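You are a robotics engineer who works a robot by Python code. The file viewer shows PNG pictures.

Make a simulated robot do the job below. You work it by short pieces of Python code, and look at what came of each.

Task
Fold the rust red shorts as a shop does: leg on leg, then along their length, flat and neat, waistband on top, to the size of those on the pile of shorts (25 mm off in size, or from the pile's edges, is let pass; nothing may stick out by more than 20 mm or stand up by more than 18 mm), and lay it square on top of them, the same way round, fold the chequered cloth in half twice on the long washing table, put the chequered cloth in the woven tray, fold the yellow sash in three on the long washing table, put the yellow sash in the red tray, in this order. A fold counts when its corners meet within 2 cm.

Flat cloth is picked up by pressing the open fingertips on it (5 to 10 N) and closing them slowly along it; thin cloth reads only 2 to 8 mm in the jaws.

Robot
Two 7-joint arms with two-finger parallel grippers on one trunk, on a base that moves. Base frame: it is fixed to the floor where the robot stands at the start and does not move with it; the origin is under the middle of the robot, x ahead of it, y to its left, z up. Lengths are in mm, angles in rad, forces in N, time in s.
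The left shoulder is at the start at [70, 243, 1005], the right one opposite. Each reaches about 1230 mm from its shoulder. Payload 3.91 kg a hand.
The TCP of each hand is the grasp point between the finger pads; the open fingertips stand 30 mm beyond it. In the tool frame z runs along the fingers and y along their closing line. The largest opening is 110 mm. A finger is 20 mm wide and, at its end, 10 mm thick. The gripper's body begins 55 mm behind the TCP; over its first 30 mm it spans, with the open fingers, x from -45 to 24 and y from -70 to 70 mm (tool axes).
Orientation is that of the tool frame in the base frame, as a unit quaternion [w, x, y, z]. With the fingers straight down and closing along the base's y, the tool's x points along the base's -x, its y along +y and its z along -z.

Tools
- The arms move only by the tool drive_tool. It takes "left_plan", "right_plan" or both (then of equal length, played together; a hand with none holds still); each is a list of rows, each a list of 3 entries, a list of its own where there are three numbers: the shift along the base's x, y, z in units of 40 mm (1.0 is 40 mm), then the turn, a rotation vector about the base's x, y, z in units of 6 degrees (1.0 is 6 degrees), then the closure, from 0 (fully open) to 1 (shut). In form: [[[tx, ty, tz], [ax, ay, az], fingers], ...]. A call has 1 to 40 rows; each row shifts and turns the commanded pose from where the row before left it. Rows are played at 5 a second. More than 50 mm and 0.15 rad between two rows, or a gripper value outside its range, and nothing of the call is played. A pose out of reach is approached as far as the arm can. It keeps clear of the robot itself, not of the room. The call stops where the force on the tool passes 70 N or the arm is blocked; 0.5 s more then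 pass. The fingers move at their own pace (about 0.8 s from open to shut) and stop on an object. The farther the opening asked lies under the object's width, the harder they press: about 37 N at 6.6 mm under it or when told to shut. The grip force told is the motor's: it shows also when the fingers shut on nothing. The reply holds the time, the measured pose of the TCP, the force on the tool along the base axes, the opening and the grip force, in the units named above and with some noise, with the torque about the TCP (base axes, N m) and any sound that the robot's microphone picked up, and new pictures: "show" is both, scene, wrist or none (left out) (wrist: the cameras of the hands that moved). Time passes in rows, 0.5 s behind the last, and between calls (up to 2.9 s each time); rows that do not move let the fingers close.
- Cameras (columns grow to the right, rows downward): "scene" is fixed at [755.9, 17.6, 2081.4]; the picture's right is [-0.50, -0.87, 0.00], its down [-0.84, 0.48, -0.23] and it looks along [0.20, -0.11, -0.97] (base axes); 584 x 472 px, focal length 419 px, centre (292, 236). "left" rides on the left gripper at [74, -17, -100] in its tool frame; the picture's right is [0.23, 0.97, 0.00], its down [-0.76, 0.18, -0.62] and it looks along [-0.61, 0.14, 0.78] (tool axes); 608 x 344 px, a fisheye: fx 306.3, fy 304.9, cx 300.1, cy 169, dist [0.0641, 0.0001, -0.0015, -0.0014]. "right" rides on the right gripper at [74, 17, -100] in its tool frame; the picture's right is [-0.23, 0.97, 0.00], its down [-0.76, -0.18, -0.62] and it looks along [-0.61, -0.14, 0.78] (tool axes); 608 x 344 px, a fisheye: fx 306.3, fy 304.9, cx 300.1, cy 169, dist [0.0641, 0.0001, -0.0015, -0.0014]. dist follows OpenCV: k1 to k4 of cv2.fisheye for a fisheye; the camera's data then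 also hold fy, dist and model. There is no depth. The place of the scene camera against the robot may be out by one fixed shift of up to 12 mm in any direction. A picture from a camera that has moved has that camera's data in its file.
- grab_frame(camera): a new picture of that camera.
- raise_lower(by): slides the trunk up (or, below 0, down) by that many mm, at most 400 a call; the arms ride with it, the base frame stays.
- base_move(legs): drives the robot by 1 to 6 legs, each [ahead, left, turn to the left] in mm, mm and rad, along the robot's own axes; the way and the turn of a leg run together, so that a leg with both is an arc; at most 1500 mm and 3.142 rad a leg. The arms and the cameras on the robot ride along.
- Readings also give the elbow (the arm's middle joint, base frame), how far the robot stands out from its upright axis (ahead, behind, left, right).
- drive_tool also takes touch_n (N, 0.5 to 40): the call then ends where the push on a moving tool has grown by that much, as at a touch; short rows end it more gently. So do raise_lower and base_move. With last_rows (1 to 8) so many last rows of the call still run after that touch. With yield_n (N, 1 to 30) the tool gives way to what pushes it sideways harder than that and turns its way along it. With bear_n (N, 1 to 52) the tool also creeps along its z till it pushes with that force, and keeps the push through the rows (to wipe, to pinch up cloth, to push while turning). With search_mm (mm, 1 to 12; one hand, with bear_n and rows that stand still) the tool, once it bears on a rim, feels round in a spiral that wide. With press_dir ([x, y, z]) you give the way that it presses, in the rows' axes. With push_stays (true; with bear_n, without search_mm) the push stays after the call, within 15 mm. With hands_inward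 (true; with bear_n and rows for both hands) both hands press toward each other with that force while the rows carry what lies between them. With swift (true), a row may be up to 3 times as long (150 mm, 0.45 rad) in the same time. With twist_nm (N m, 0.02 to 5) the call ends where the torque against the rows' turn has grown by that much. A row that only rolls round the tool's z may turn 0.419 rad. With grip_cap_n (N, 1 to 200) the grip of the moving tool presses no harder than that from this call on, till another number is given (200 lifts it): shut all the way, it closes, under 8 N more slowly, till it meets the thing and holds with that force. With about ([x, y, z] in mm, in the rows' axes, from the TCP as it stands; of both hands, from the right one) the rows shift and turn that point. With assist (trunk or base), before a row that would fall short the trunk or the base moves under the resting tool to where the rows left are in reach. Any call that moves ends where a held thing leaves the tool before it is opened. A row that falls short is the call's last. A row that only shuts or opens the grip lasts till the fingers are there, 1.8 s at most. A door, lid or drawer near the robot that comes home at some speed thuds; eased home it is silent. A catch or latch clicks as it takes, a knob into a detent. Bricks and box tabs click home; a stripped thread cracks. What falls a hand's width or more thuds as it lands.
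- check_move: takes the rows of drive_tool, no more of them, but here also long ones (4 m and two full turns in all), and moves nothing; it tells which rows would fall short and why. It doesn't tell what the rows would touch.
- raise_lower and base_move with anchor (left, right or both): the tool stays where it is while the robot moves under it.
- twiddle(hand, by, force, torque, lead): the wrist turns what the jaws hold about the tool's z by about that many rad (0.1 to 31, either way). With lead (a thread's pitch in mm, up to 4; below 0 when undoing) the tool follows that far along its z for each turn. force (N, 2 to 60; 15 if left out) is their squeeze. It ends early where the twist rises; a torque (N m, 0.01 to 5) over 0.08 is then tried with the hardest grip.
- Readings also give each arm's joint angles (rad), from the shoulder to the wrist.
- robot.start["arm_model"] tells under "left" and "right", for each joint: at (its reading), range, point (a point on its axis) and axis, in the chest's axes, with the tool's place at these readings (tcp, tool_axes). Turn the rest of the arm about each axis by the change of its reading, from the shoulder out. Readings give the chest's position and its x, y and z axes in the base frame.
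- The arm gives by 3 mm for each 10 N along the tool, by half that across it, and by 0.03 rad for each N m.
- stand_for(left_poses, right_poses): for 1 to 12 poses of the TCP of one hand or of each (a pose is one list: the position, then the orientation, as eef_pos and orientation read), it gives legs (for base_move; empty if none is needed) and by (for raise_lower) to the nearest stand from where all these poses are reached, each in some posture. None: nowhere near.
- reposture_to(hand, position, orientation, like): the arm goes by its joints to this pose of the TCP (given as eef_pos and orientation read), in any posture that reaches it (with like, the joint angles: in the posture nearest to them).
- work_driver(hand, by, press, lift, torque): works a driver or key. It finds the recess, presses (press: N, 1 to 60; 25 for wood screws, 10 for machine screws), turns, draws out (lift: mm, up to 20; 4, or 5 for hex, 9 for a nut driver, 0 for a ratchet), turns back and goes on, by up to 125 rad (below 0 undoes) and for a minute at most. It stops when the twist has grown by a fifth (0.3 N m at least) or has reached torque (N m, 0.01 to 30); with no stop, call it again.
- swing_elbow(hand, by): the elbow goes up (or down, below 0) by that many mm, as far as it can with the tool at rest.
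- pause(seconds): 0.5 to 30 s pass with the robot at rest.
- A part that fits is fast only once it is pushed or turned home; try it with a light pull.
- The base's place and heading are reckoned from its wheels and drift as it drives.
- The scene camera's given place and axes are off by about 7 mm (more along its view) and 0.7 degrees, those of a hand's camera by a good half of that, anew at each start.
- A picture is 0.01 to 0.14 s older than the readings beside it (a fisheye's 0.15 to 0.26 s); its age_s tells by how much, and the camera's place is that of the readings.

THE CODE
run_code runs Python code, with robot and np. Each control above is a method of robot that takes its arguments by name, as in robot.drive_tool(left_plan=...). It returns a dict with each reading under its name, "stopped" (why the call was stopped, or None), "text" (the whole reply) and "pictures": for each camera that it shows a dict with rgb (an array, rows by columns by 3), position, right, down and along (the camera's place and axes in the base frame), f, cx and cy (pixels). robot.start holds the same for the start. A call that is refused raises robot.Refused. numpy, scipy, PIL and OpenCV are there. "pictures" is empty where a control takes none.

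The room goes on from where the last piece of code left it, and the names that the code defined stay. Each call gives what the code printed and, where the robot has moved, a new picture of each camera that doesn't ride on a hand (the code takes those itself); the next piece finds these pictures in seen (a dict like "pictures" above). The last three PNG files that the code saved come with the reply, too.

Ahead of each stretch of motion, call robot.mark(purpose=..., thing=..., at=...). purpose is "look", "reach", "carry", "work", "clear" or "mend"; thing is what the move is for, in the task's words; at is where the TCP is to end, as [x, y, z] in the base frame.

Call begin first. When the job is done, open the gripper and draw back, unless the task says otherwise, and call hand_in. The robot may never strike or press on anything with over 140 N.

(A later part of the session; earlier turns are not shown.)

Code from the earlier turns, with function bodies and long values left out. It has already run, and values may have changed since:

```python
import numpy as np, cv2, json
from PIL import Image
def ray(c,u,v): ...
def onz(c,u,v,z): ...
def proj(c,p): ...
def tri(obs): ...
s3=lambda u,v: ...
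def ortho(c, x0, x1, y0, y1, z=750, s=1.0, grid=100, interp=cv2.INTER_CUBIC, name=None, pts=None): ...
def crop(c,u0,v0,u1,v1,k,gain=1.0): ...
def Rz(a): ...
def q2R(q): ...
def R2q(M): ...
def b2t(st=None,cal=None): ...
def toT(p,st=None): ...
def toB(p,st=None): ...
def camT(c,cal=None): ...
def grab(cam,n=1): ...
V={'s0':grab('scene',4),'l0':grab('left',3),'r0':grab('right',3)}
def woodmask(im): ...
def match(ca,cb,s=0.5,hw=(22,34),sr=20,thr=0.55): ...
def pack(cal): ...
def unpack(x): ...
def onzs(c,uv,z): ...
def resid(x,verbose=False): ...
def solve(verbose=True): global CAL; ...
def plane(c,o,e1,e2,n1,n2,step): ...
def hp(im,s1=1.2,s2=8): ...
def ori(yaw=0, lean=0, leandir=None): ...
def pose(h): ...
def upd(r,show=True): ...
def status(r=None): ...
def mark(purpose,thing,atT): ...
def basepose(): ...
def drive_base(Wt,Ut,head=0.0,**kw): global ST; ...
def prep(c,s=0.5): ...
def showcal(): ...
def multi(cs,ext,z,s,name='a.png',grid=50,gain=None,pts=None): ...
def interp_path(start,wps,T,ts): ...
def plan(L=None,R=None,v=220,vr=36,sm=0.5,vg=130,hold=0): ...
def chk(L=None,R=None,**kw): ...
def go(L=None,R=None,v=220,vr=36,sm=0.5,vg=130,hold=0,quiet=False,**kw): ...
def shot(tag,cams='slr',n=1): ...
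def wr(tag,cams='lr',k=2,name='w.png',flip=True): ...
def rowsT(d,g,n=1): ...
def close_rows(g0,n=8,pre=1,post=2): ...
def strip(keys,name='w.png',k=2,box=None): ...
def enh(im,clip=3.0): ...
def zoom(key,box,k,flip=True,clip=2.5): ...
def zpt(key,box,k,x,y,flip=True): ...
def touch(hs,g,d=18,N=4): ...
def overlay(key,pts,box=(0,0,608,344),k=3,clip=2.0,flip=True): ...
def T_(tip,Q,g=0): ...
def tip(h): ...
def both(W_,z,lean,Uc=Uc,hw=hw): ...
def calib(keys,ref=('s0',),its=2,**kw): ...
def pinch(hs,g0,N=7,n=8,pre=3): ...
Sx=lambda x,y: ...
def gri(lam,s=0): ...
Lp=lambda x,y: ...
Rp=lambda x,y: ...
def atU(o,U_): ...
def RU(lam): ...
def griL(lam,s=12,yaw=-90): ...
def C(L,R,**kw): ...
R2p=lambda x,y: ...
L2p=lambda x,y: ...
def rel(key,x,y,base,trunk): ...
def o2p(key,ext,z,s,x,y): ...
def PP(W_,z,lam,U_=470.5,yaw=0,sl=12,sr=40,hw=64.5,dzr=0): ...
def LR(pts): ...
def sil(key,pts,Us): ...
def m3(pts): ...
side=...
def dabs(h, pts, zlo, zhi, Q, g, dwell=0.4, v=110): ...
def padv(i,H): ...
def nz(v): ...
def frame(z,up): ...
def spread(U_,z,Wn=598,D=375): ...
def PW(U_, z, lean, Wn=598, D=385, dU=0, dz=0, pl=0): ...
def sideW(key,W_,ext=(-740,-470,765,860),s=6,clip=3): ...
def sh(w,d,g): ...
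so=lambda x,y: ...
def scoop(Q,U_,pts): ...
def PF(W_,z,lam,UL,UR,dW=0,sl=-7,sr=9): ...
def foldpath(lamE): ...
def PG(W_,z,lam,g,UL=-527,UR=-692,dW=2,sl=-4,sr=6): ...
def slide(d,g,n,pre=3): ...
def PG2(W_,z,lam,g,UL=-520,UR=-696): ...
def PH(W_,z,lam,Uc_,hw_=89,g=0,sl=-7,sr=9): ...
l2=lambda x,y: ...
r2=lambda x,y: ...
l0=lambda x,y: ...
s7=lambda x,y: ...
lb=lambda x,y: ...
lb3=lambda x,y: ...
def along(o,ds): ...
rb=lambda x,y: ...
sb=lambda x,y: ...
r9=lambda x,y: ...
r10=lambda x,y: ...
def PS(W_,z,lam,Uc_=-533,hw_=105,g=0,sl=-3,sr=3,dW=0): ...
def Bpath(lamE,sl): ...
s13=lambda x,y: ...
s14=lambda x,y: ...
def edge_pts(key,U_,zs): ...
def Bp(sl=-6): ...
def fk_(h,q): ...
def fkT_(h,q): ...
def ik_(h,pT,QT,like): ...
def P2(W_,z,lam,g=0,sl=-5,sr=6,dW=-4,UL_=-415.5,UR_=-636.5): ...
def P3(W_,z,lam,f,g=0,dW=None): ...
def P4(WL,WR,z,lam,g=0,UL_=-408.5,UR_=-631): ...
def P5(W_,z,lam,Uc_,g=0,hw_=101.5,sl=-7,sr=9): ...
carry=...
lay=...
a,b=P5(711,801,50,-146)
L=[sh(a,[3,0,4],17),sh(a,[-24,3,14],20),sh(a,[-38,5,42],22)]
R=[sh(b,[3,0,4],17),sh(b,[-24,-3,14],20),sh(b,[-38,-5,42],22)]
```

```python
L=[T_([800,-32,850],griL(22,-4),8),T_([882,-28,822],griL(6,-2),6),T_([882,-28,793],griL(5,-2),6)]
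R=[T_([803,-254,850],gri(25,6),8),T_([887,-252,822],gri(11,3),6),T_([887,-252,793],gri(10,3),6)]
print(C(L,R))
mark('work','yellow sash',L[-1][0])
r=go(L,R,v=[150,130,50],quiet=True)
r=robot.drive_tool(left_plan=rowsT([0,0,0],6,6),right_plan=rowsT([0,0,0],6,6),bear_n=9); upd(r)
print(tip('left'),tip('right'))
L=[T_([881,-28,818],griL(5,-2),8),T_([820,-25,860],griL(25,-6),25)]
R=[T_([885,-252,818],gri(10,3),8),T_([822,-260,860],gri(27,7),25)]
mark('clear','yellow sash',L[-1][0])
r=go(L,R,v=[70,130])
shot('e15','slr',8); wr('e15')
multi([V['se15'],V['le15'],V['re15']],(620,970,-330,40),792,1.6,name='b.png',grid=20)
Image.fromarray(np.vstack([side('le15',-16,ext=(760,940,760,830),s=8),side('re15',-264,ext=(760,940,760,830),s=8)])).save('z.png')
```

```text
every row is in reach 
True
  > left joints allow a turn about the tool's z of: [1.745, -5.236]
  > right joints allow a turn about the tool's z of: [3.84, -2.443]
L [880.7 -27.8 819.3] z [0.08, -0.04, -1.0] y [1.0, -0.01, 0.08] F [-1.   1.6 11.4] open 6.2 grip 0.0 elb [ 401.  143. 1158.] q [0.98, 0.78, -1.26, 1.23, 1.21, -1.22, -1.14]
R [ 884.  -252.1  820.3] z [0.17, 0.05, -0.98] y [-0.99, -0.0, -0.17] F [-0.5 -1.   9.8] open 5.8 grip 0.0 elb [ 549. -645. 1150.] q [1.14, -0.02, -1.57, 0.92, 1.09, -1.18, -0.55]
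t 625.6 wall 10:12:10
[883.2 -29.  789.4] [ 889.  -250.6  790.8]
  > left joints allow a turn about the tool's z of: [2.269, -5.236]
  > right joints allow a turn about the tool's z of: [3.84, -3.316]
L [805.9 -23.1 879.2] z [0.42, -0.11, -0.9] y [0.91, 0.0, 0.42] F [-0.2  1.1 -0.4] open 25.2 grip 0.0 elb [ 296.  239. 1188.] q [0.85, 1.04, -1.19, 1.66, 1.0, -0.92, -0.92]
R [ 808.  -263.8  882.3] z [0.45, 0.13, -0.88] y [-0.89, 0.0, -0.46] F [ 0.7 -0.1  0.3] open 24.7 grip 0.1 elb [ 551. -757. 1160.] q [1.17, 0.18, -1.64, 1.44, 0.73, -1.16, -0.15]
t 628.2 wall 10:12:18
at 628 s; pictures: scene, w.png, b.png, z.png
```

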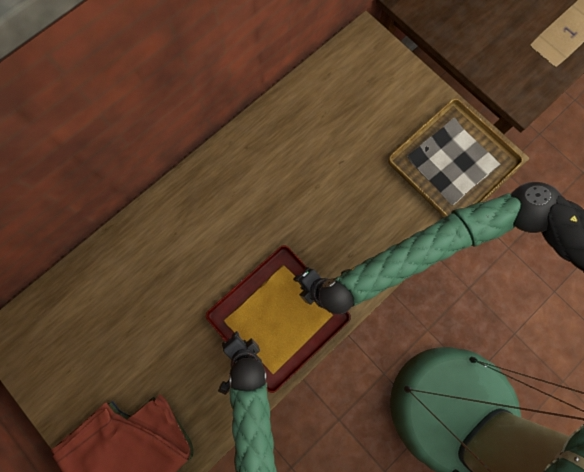

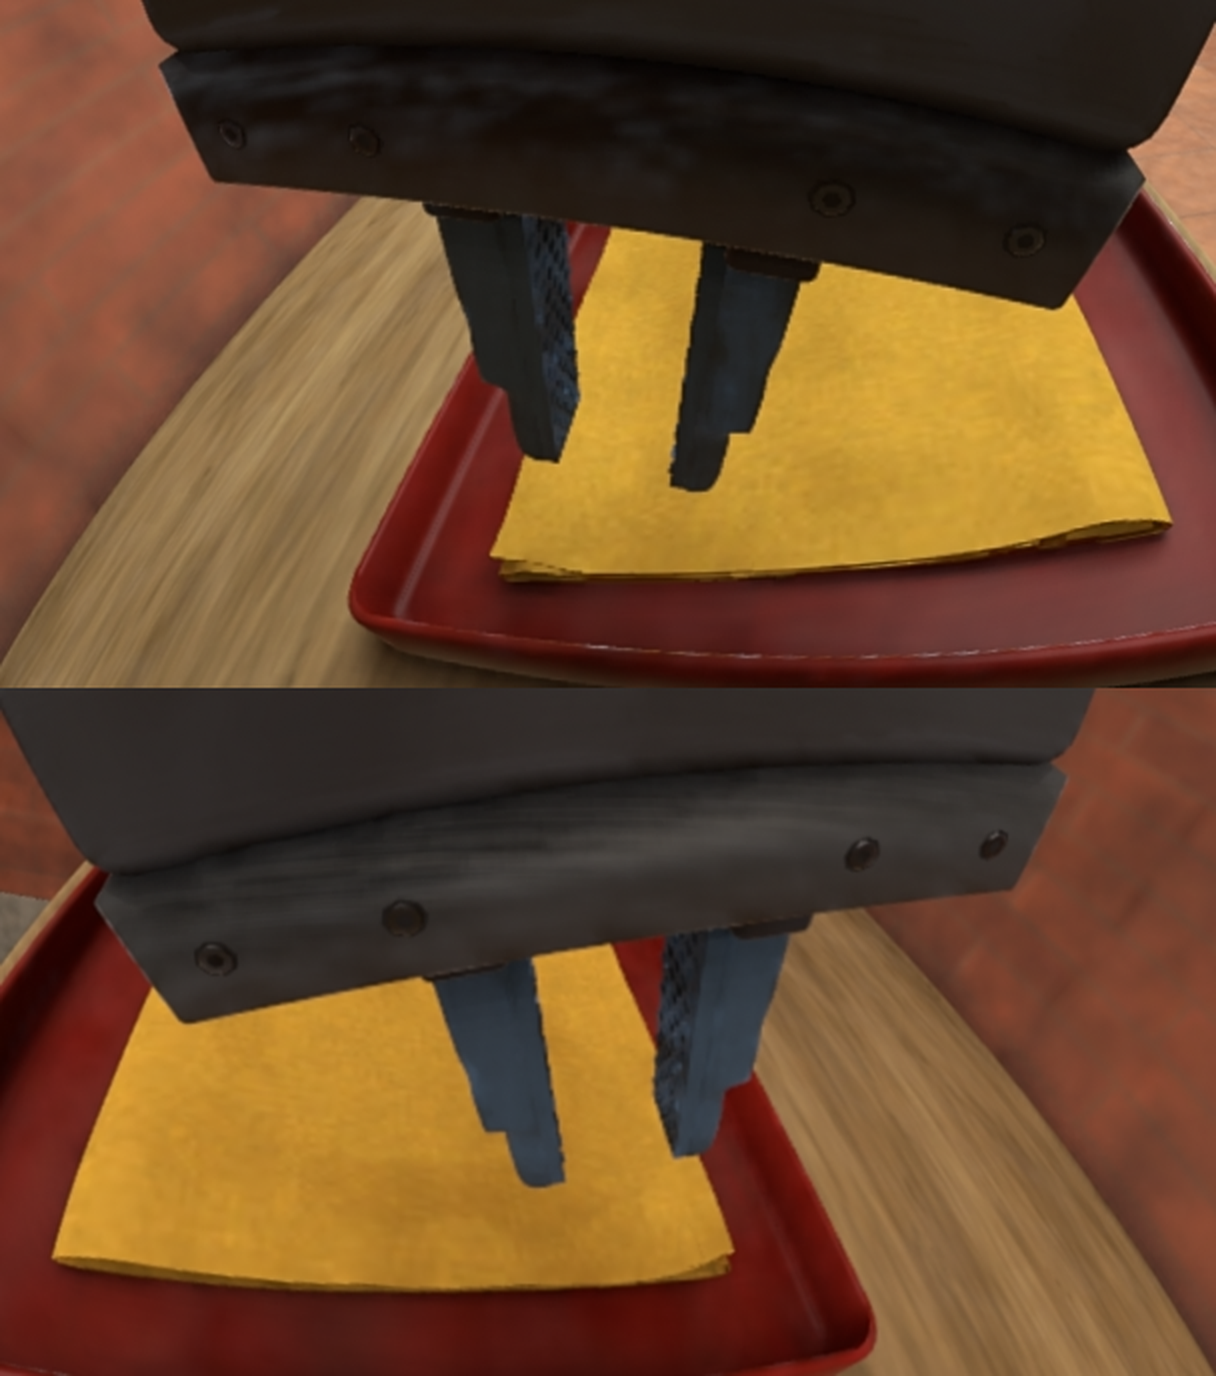

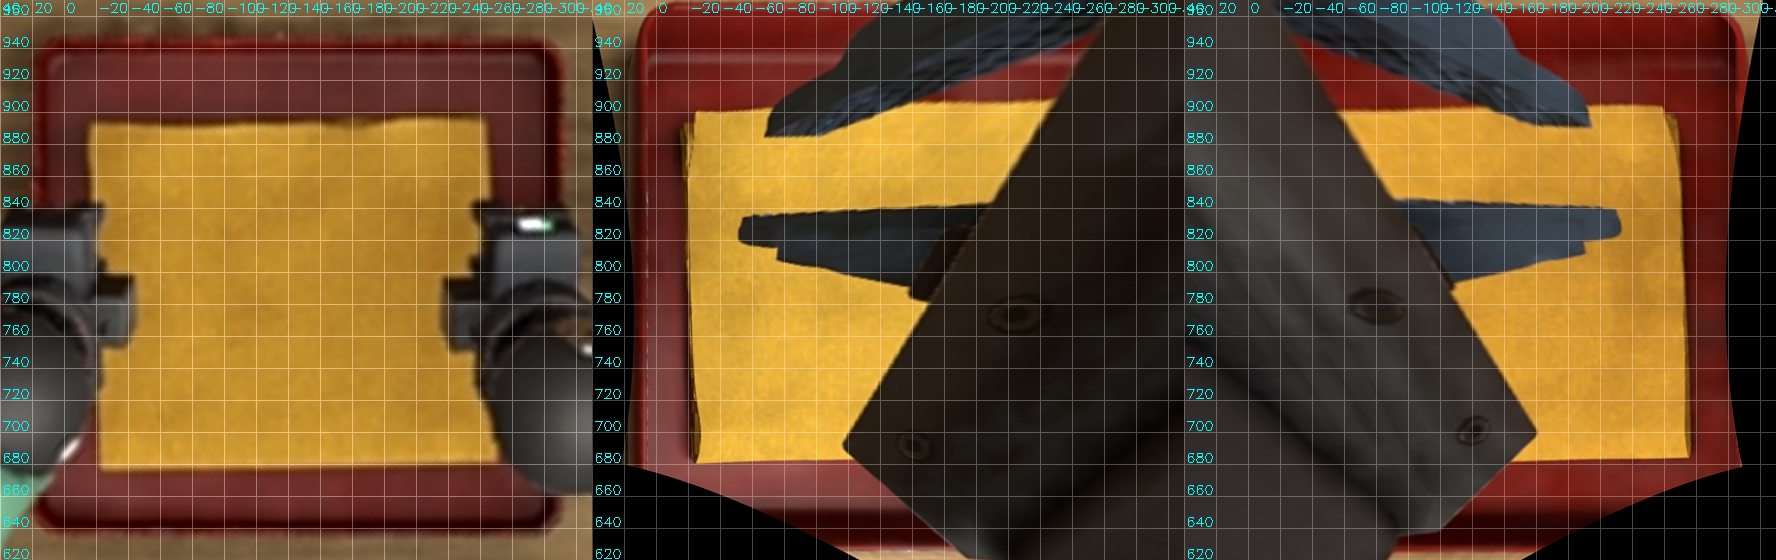

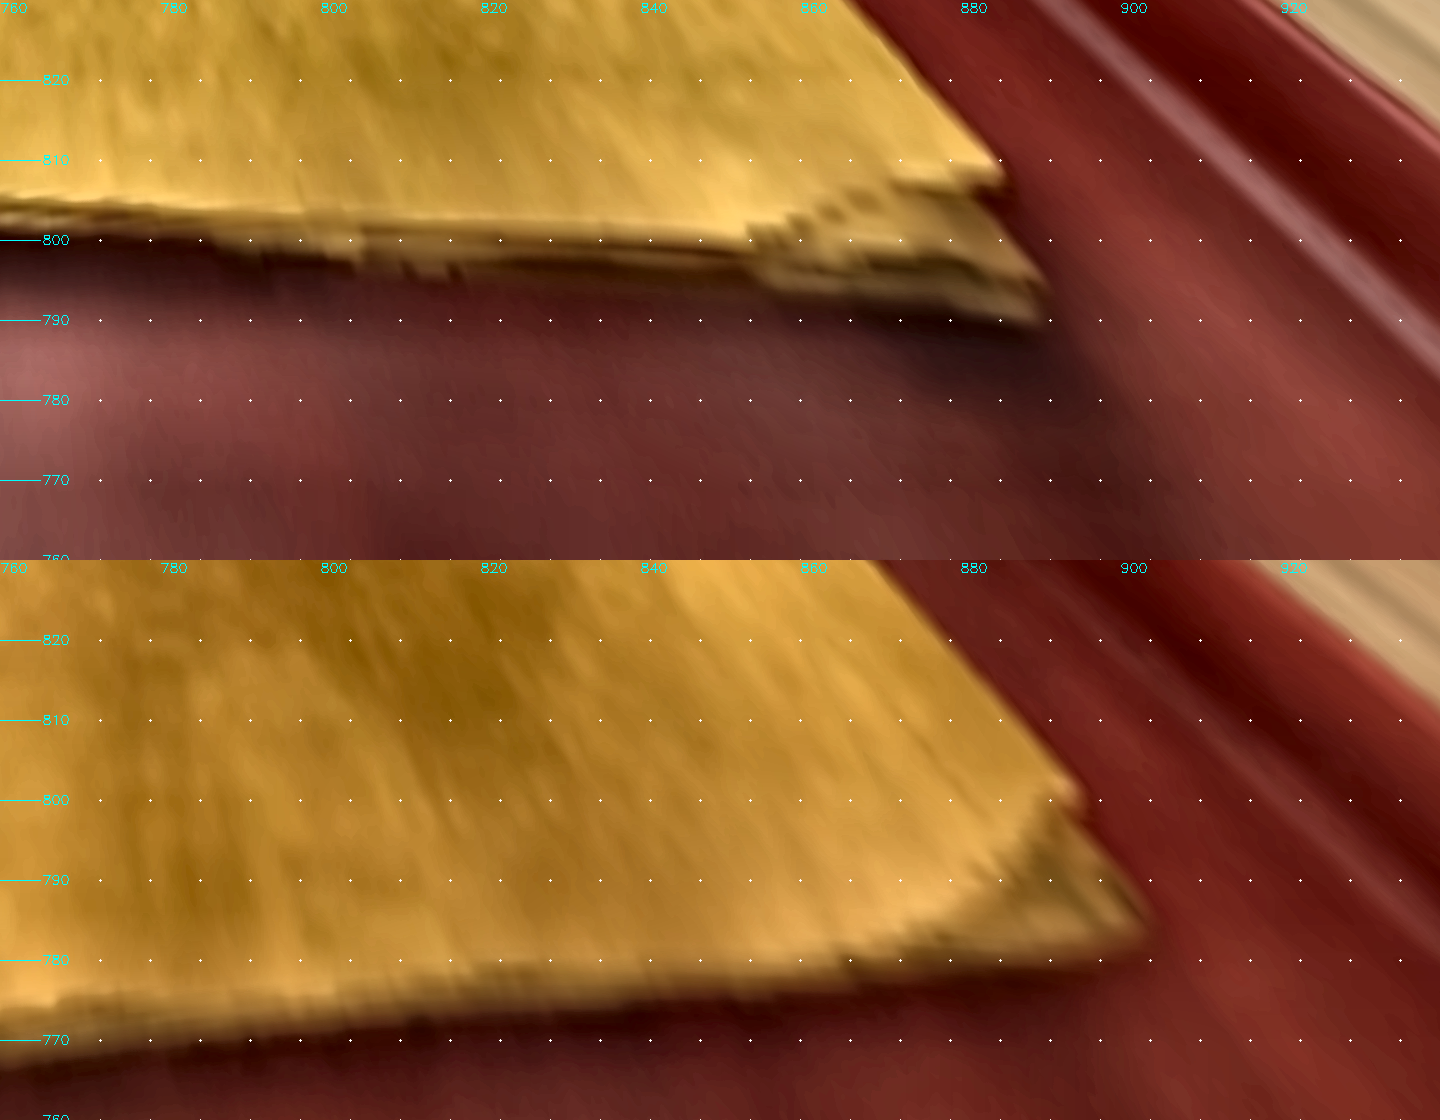

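```python
L=[T_([700,-15,885],griL(38,-7),60),T_([575,-10,900],griL(48,-7),90)]
R=[T_([700,-280,885],gri(40,8),60),T_([575,-300,900],gri(48,9),90)]
print(C(L,R))
mark('clear','yellow sash',L[-1][0])
r=go(L,R,v=150)
shot('e16','slr',10); wr('e16')
multi([V['se16']],(560,1100,-1120,640),790,1.0,name='a.png',grid=50)
Image.fromarray(np.vstack([side('le16',-17,ext=(660,940,760,830),s=6),side('re16',-264,ext=(660,940,760,830),s=6)])).save('z.png')
```

```text
every row is in reach 
True
  > left joints allow a turn about the tool's z of: [2.967, -5.061]
  > right joints allow a turn about the tool's z of: [3.84, -4.189]
L [555.4  -5.7 923.5] z [0.74, -0.11, -0.67] y [0.67, 0.0, 0.74] F [ 0.6 -0.1  0. ] open 90.1 grip 0.0 elb [ 106.  327. 1302.] q [0.38, 1.47, -1.11, 2.23, 0.02, -0.64, -0.05]
R [ 553.2 -305.4  920.1] z [0.73, 0.15, -0.66] y [-0.67, 0.0, -0.74] F [ 0.3  0.2 -0.4] open 89.7 grip 0.1 elb [ 516. -823. 1119.] q [1.08, 0.3, -1.82, 2.07, 0.11, -1.56, 0.27]
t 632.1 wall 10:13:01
at 632 s; pictures: scene, w.png, a.png, z.png
```

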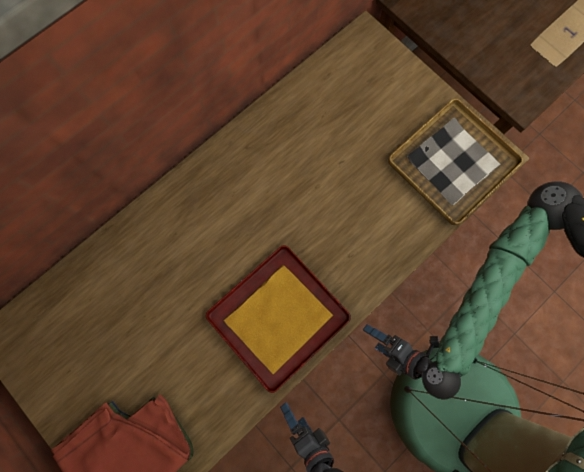

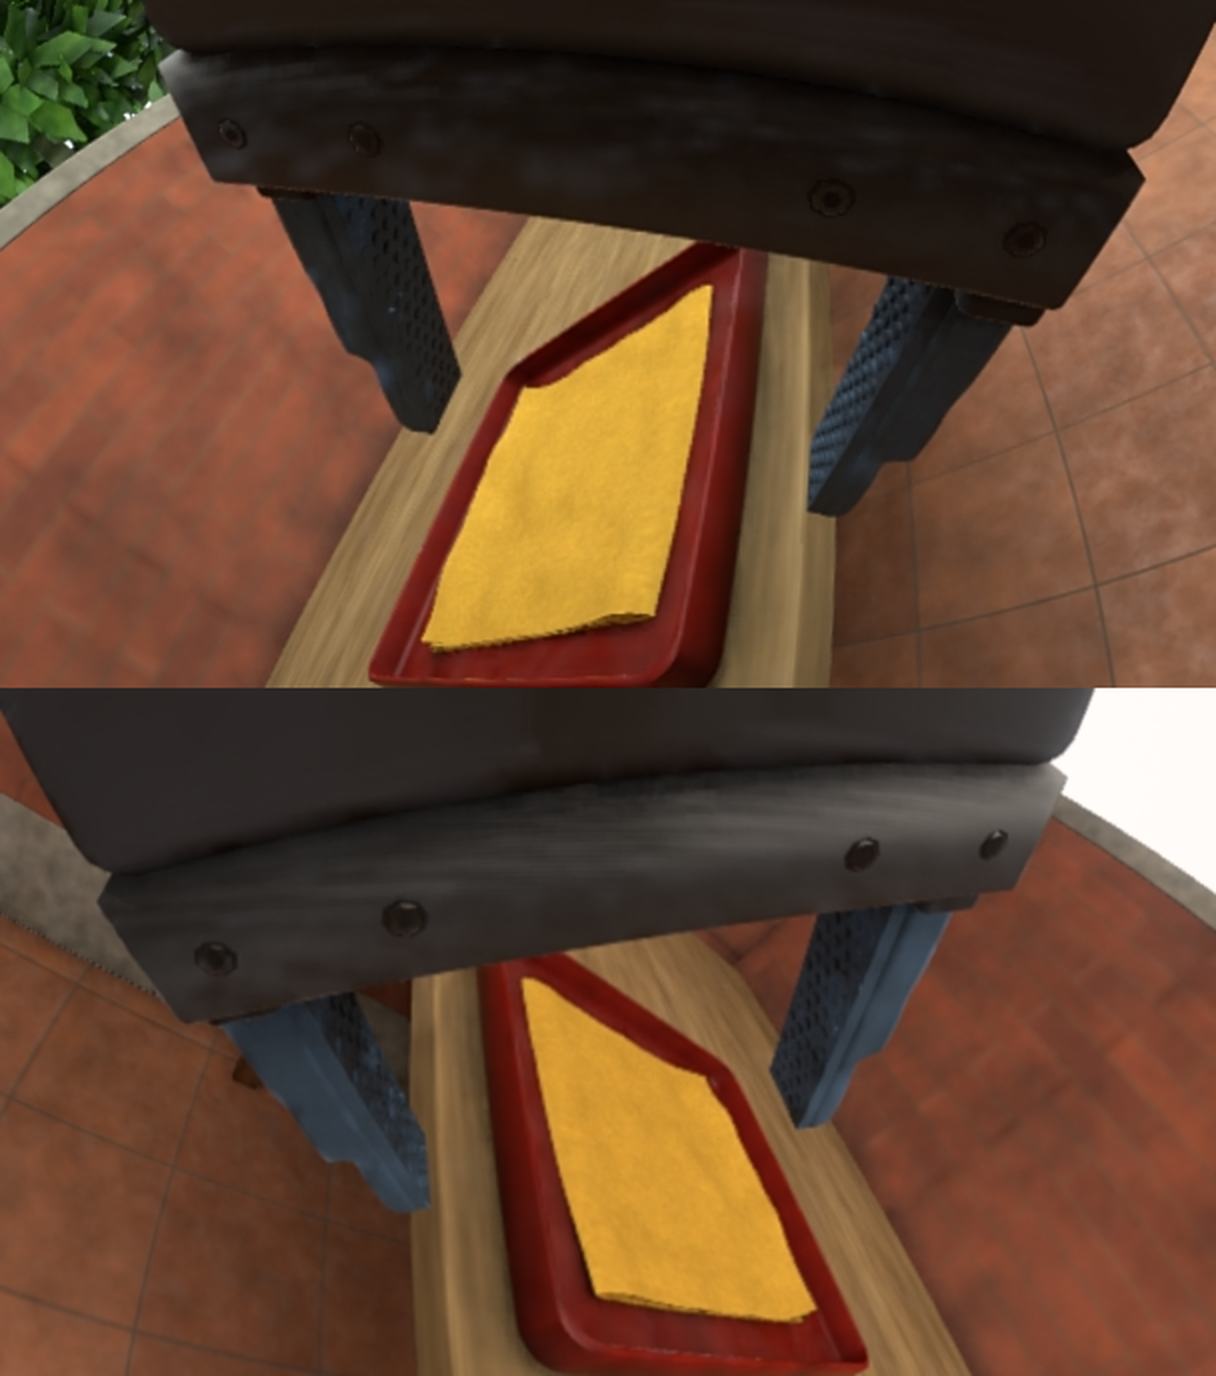

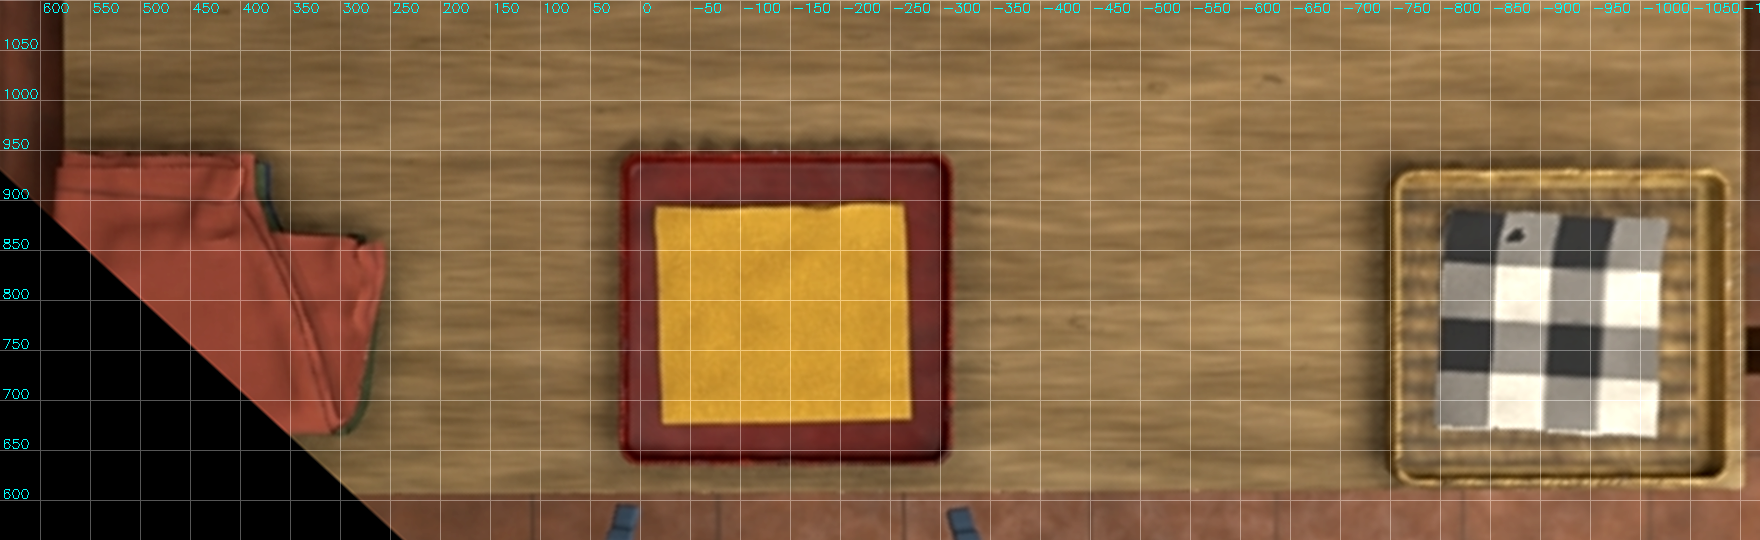

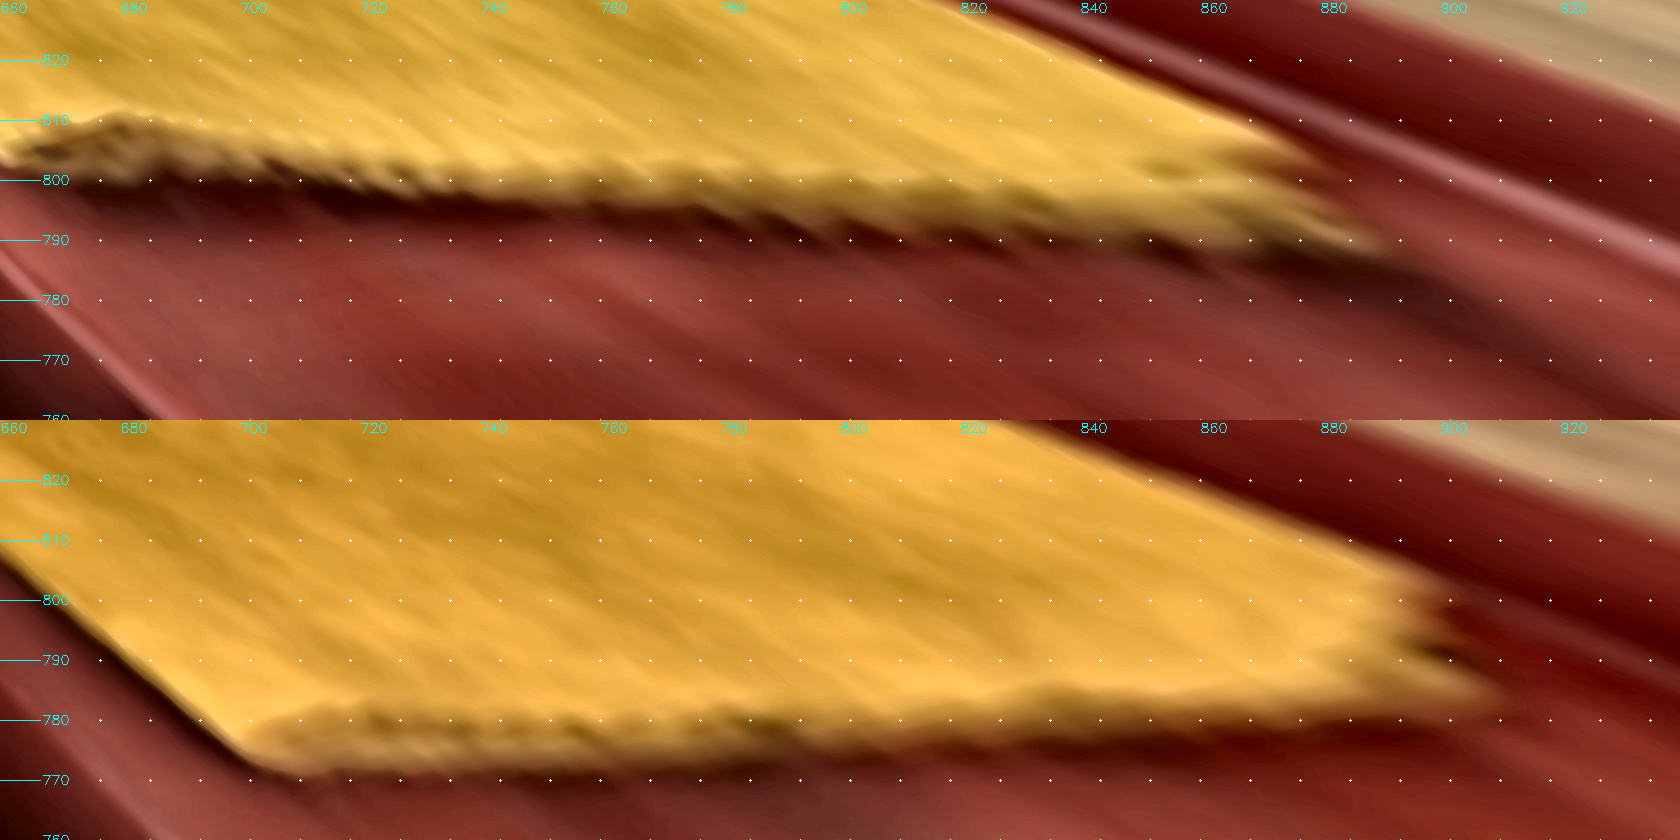

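```python
def sp(key,U_,W_,z_):
    c=camT(V[key]); u,v=proj(c,np.array([W_,U_,z_*1.])); return (c,u,v)
a=tri([sp('le15',-16,885.6,807.7),sp('le16',-17,877.5,803.7)]);b=tri([sp('le15',-16,890,789.8),sp('le16',-17,890.8,788.3)])
print('left hem',a,'fold',b,'dist',np.linalg.norm(a[0]-b[0]))
a=tri([sp('re15',-264,895.6,800.4),sp('re16',-264,900.8,801.3)]);b=tri([sp('re15',-264,903.5,784),sp('re16',-264,909,785)])
print('right hem',a,'fold',b,'dist',np.linalg.norm(a[0]-b[0]))
s0=V['s0']['rgb']; s1=V['se16']['rgb']
Image.fromarray(np.hstack([s0,s1])).resize((584*3,472*3//2),Image.LANCZOS).save('a.png')
ia=zoom('le15',(500,240,600,290),9); ib=zoom('re15',(15,265,115,315),9)
Image.fromarray(np.hstack([ia,ib])).save('z.png')
multi([V['se16']],(610,940,-1090,-740),790,3,name='b.png',grid=20)
```

```text
left hem (array([895.6, -21.6, 796.3]), [np.float64(0.4), np.float64(0.4)]) fold (array([891.6, -17.1, 787.9]), [np.float64(0.1), np.float64(0.1)]) dist 10.334892355510997
right hem (array([ 891.2, -266.7,  805.1]), [np.float64(0.2), np.float64(0.2)]) fold (array([ 898.7, -266.9,  789.4]), [np.float64(0.2), np.float64(0.2)]) dist 17.400574703152806
at 632 s; pictures: a.png, z.png, b.png
```

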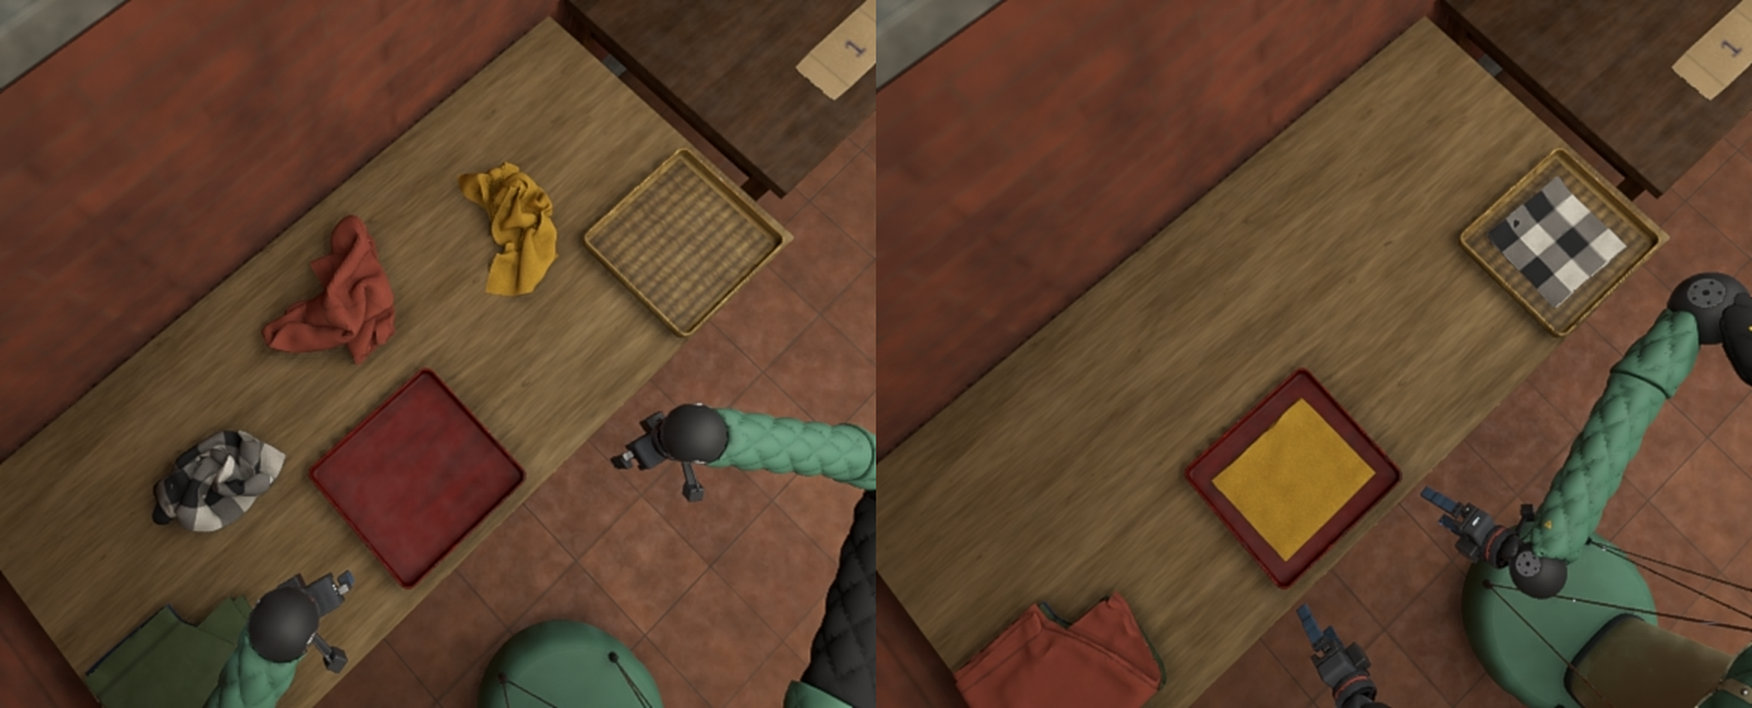

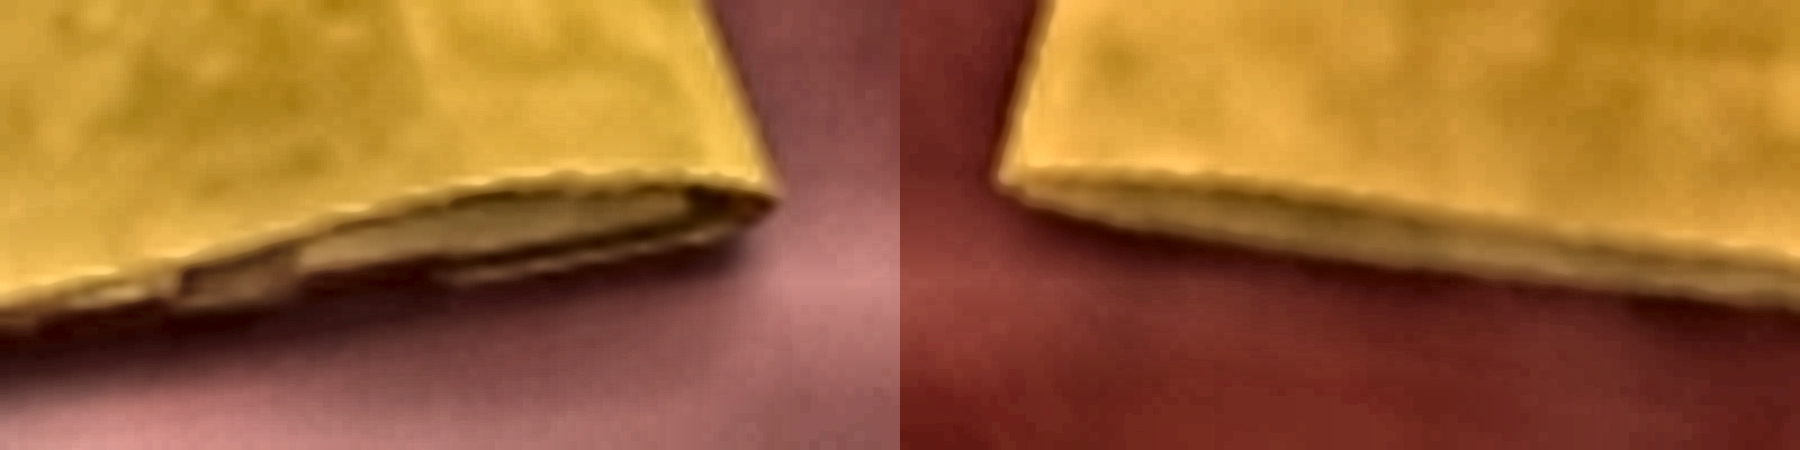

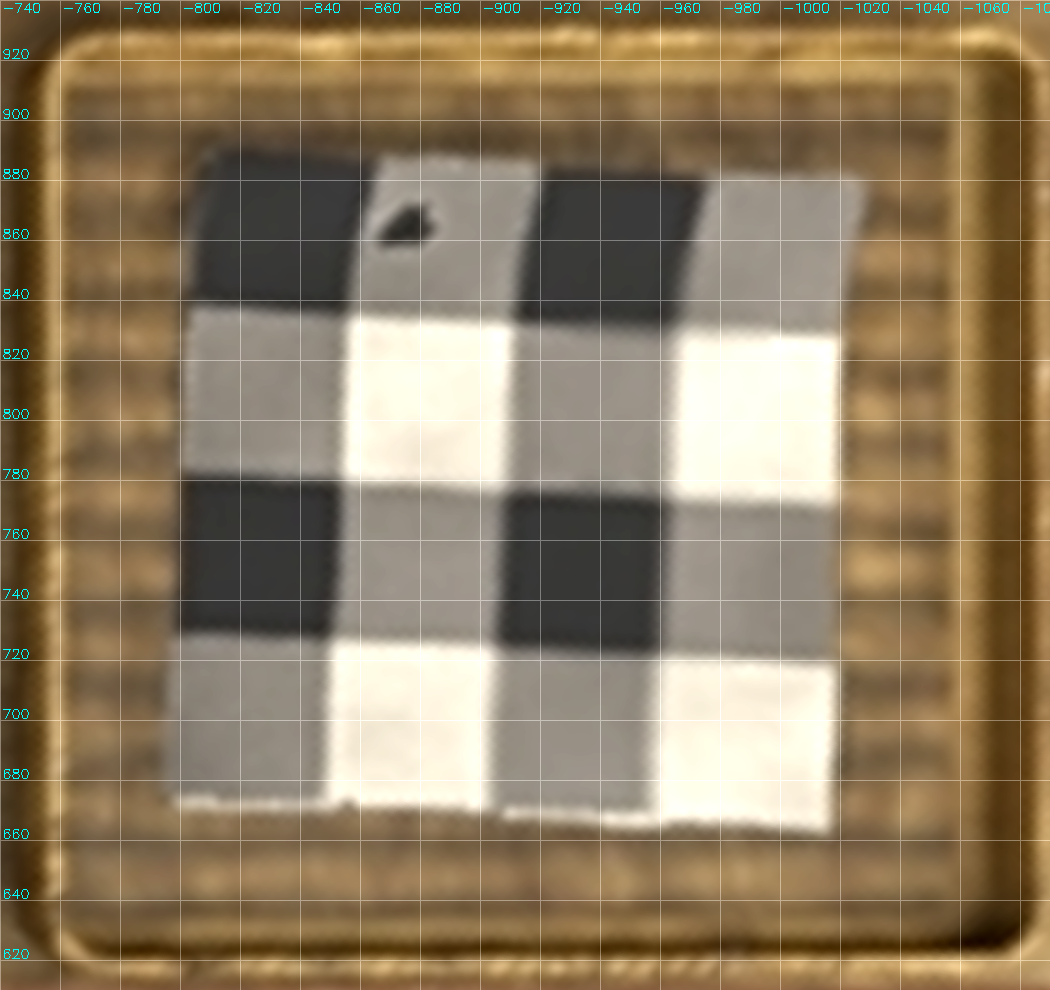

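```python
bL=(245,175,295,215); bR=(380,295,425,330); bR5=(340,265,385,300)
ims=[zoom('le16',bL,14),zoom('re16',bR,14),zoom('re15',bR5,14)]
H=max(i.shape[0] for i in ims)
Image.fromarray(np.hstack([padv(i,H) for i in ims])).save('z.png'); print([i.shape for i in ims])
```

```text
[(560, 700, 3), (490, 630, 3), (490, 630, 3)]
at 632 s; pictures: z.png
```

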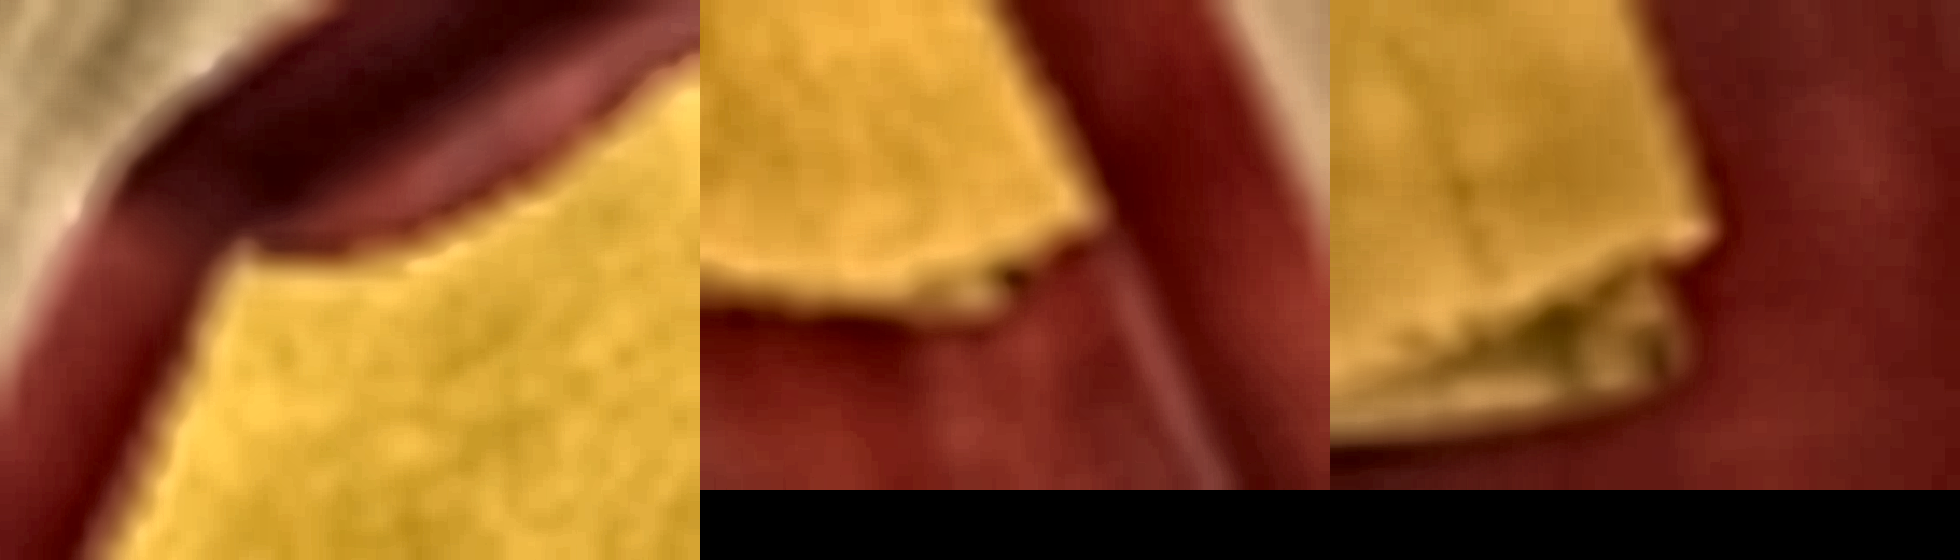

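```python
hL=zpt('le16',bL,14,240,238); hR=zpt('re16',bR,14,1108-700,215); h5=zpt('re15',bR5,14,1720-1330,232)
print('hem 3',tri([hL,hR,h5]),'LR',tri([hL,hR]),'RR',tri([hR,h5]))
fR=zpt('re16',bR,14,1003-700,312); f5=zpt('re15',bR5,14,1668-1330,385)
print('fold bottom',tri([fR,f5]),[onz(*fR,z).round(1) for z in (785,787,789)],[onz(*f5,z).round(1) for z in (785,787,789)])
for z in (798,801,804): print(z,onz(*hR,z).round(1),onz(*h5,z).round(1),onz(*hL,z).round(1))
```

```text
hem 3 (array([ 890.5, -266.4,  806.7]), [np.float64(0.7), np.float64(0.8), np.float64(0.3)]) LR (array([ 890.3, -266.2,  806.8]), [np.float64(0.7), np.float64(0.7)]) RR (array([ 889.8, -266.8,  807.7]), [np.float64(0.4), np.float64(0.4)])
fold bottom (array([ 899.3, -266.8,  789.2]), [np.float64(0.3), np.float64(0.3)]) [array([ 909. , -264.2,  785. ]), array([ 904.2, -265.6,  787. ]), array([ 899.5, -267. ,  789. ])] [array([ 903. , -264.4,  785. ]), array([ 901.2, -265.4,  787. ]), array([ 899.5, -266.3,  789. ])]
798 [ 915.1 -258.7  798. ] [ 898.6 -261.9  798. ] [ 910.6 -283.3  798. ]
801 [ 907.3 -261.1  801. ] [ 895.8 -263.6  801. ] [ 903.  -277.1  801. ]
804 [ 899.6 -263.5  804. ] [ 893.1 -265.2  804. ] [ 895.5 -270.8  804. ]
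at 632 s; pictures: none, as the robot has not moved
```

```python
R=[T_([780,-275,870],gri(25,5),10),T_([878,-263,825],gri(6,2),2),T_([884,-263,808],gri(4,1),2),T_([890,-263,793],gri(4,1),2)]
print(C(None,R))
mark('mend','yellow sash',R[-1][0])
r=go(None,R,v=[190,140,60,35],quiet=True)
r=robot.drive_tool(right_plan=rowsT([0,0,0],2,7),bear_n=12); upd(r)
print(tip('right'))
R=[T_([892,-263,806],gri(4,1),2),T_([890,-263,825],gri(5,1),4),T_([815,-262,860],gri(27,7),40)]
mark('clear','yellow sash',R[-1][0])
r=go(None,R,v=[25,70,130])
shot('e17','lr',10); wr('e17')
ims=[zoom('le17',bL,14),zoom('re17',(340,260,395,300),14)]
Image.fromarray(np.hstack(ims)).save('z.png')
```

```text
every row is in reach 
True
  > right joints allow a turn about the tool's z of: [3.84, -2.269]
L [555.1  -5.7 923. ] z [0.74, -0.11, -0.67] y [0.67, 0.0, 0.74] F [-0.2  0.4  0.4] open 90.1 grip 0.1 elb [ 105.  327. 1302.] q [0.38, 1.47, -1.11, 2.23, 0.02, -0.64, -0.06]
R [ 889.6 -263.8  817.8] z [0.07, 0.02, -1.0] y [-1.0, -0.0, -0.07] F [-1.6 -1.3 11.5] open 1.8 grip 0.4 elb [ 547. -632. 1152.] q [1.14, -0.05, -1.53, 0.82, 1.17, -1.25, -0.65]
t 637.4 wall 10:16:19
[ 891.7 -263.1  787.9]
  > right joints allow a turn about the tool's z of: [3.84, -3.316]
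L [555.3  -5.8 923.2] z [0.74, -0.11, -0.67] y [0.67, 0.0, 0.74] F [ 0.1  0.8 -0.3] open 90.1 grip 0.0 elb [ 105.  327. 1305.] q [0.38, 1.48, -1.1, 2.24, 0.01, -0.64, -0.05]
R [ 800.  -265.2  882.6] z [0.46, 0.12, -0.88] y [-0.89, -0.0, -0.46] F [ 0.6 -0.1  0.2] open 39.9 grip 0.1 elb [ 549. -758. 1156.] q [1.16, 0.18, -1.63, 1.46, 0.71, -1.18, -0.15]
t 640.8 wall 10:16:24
at 641 s; pictures: scene, w.png, z.png
```

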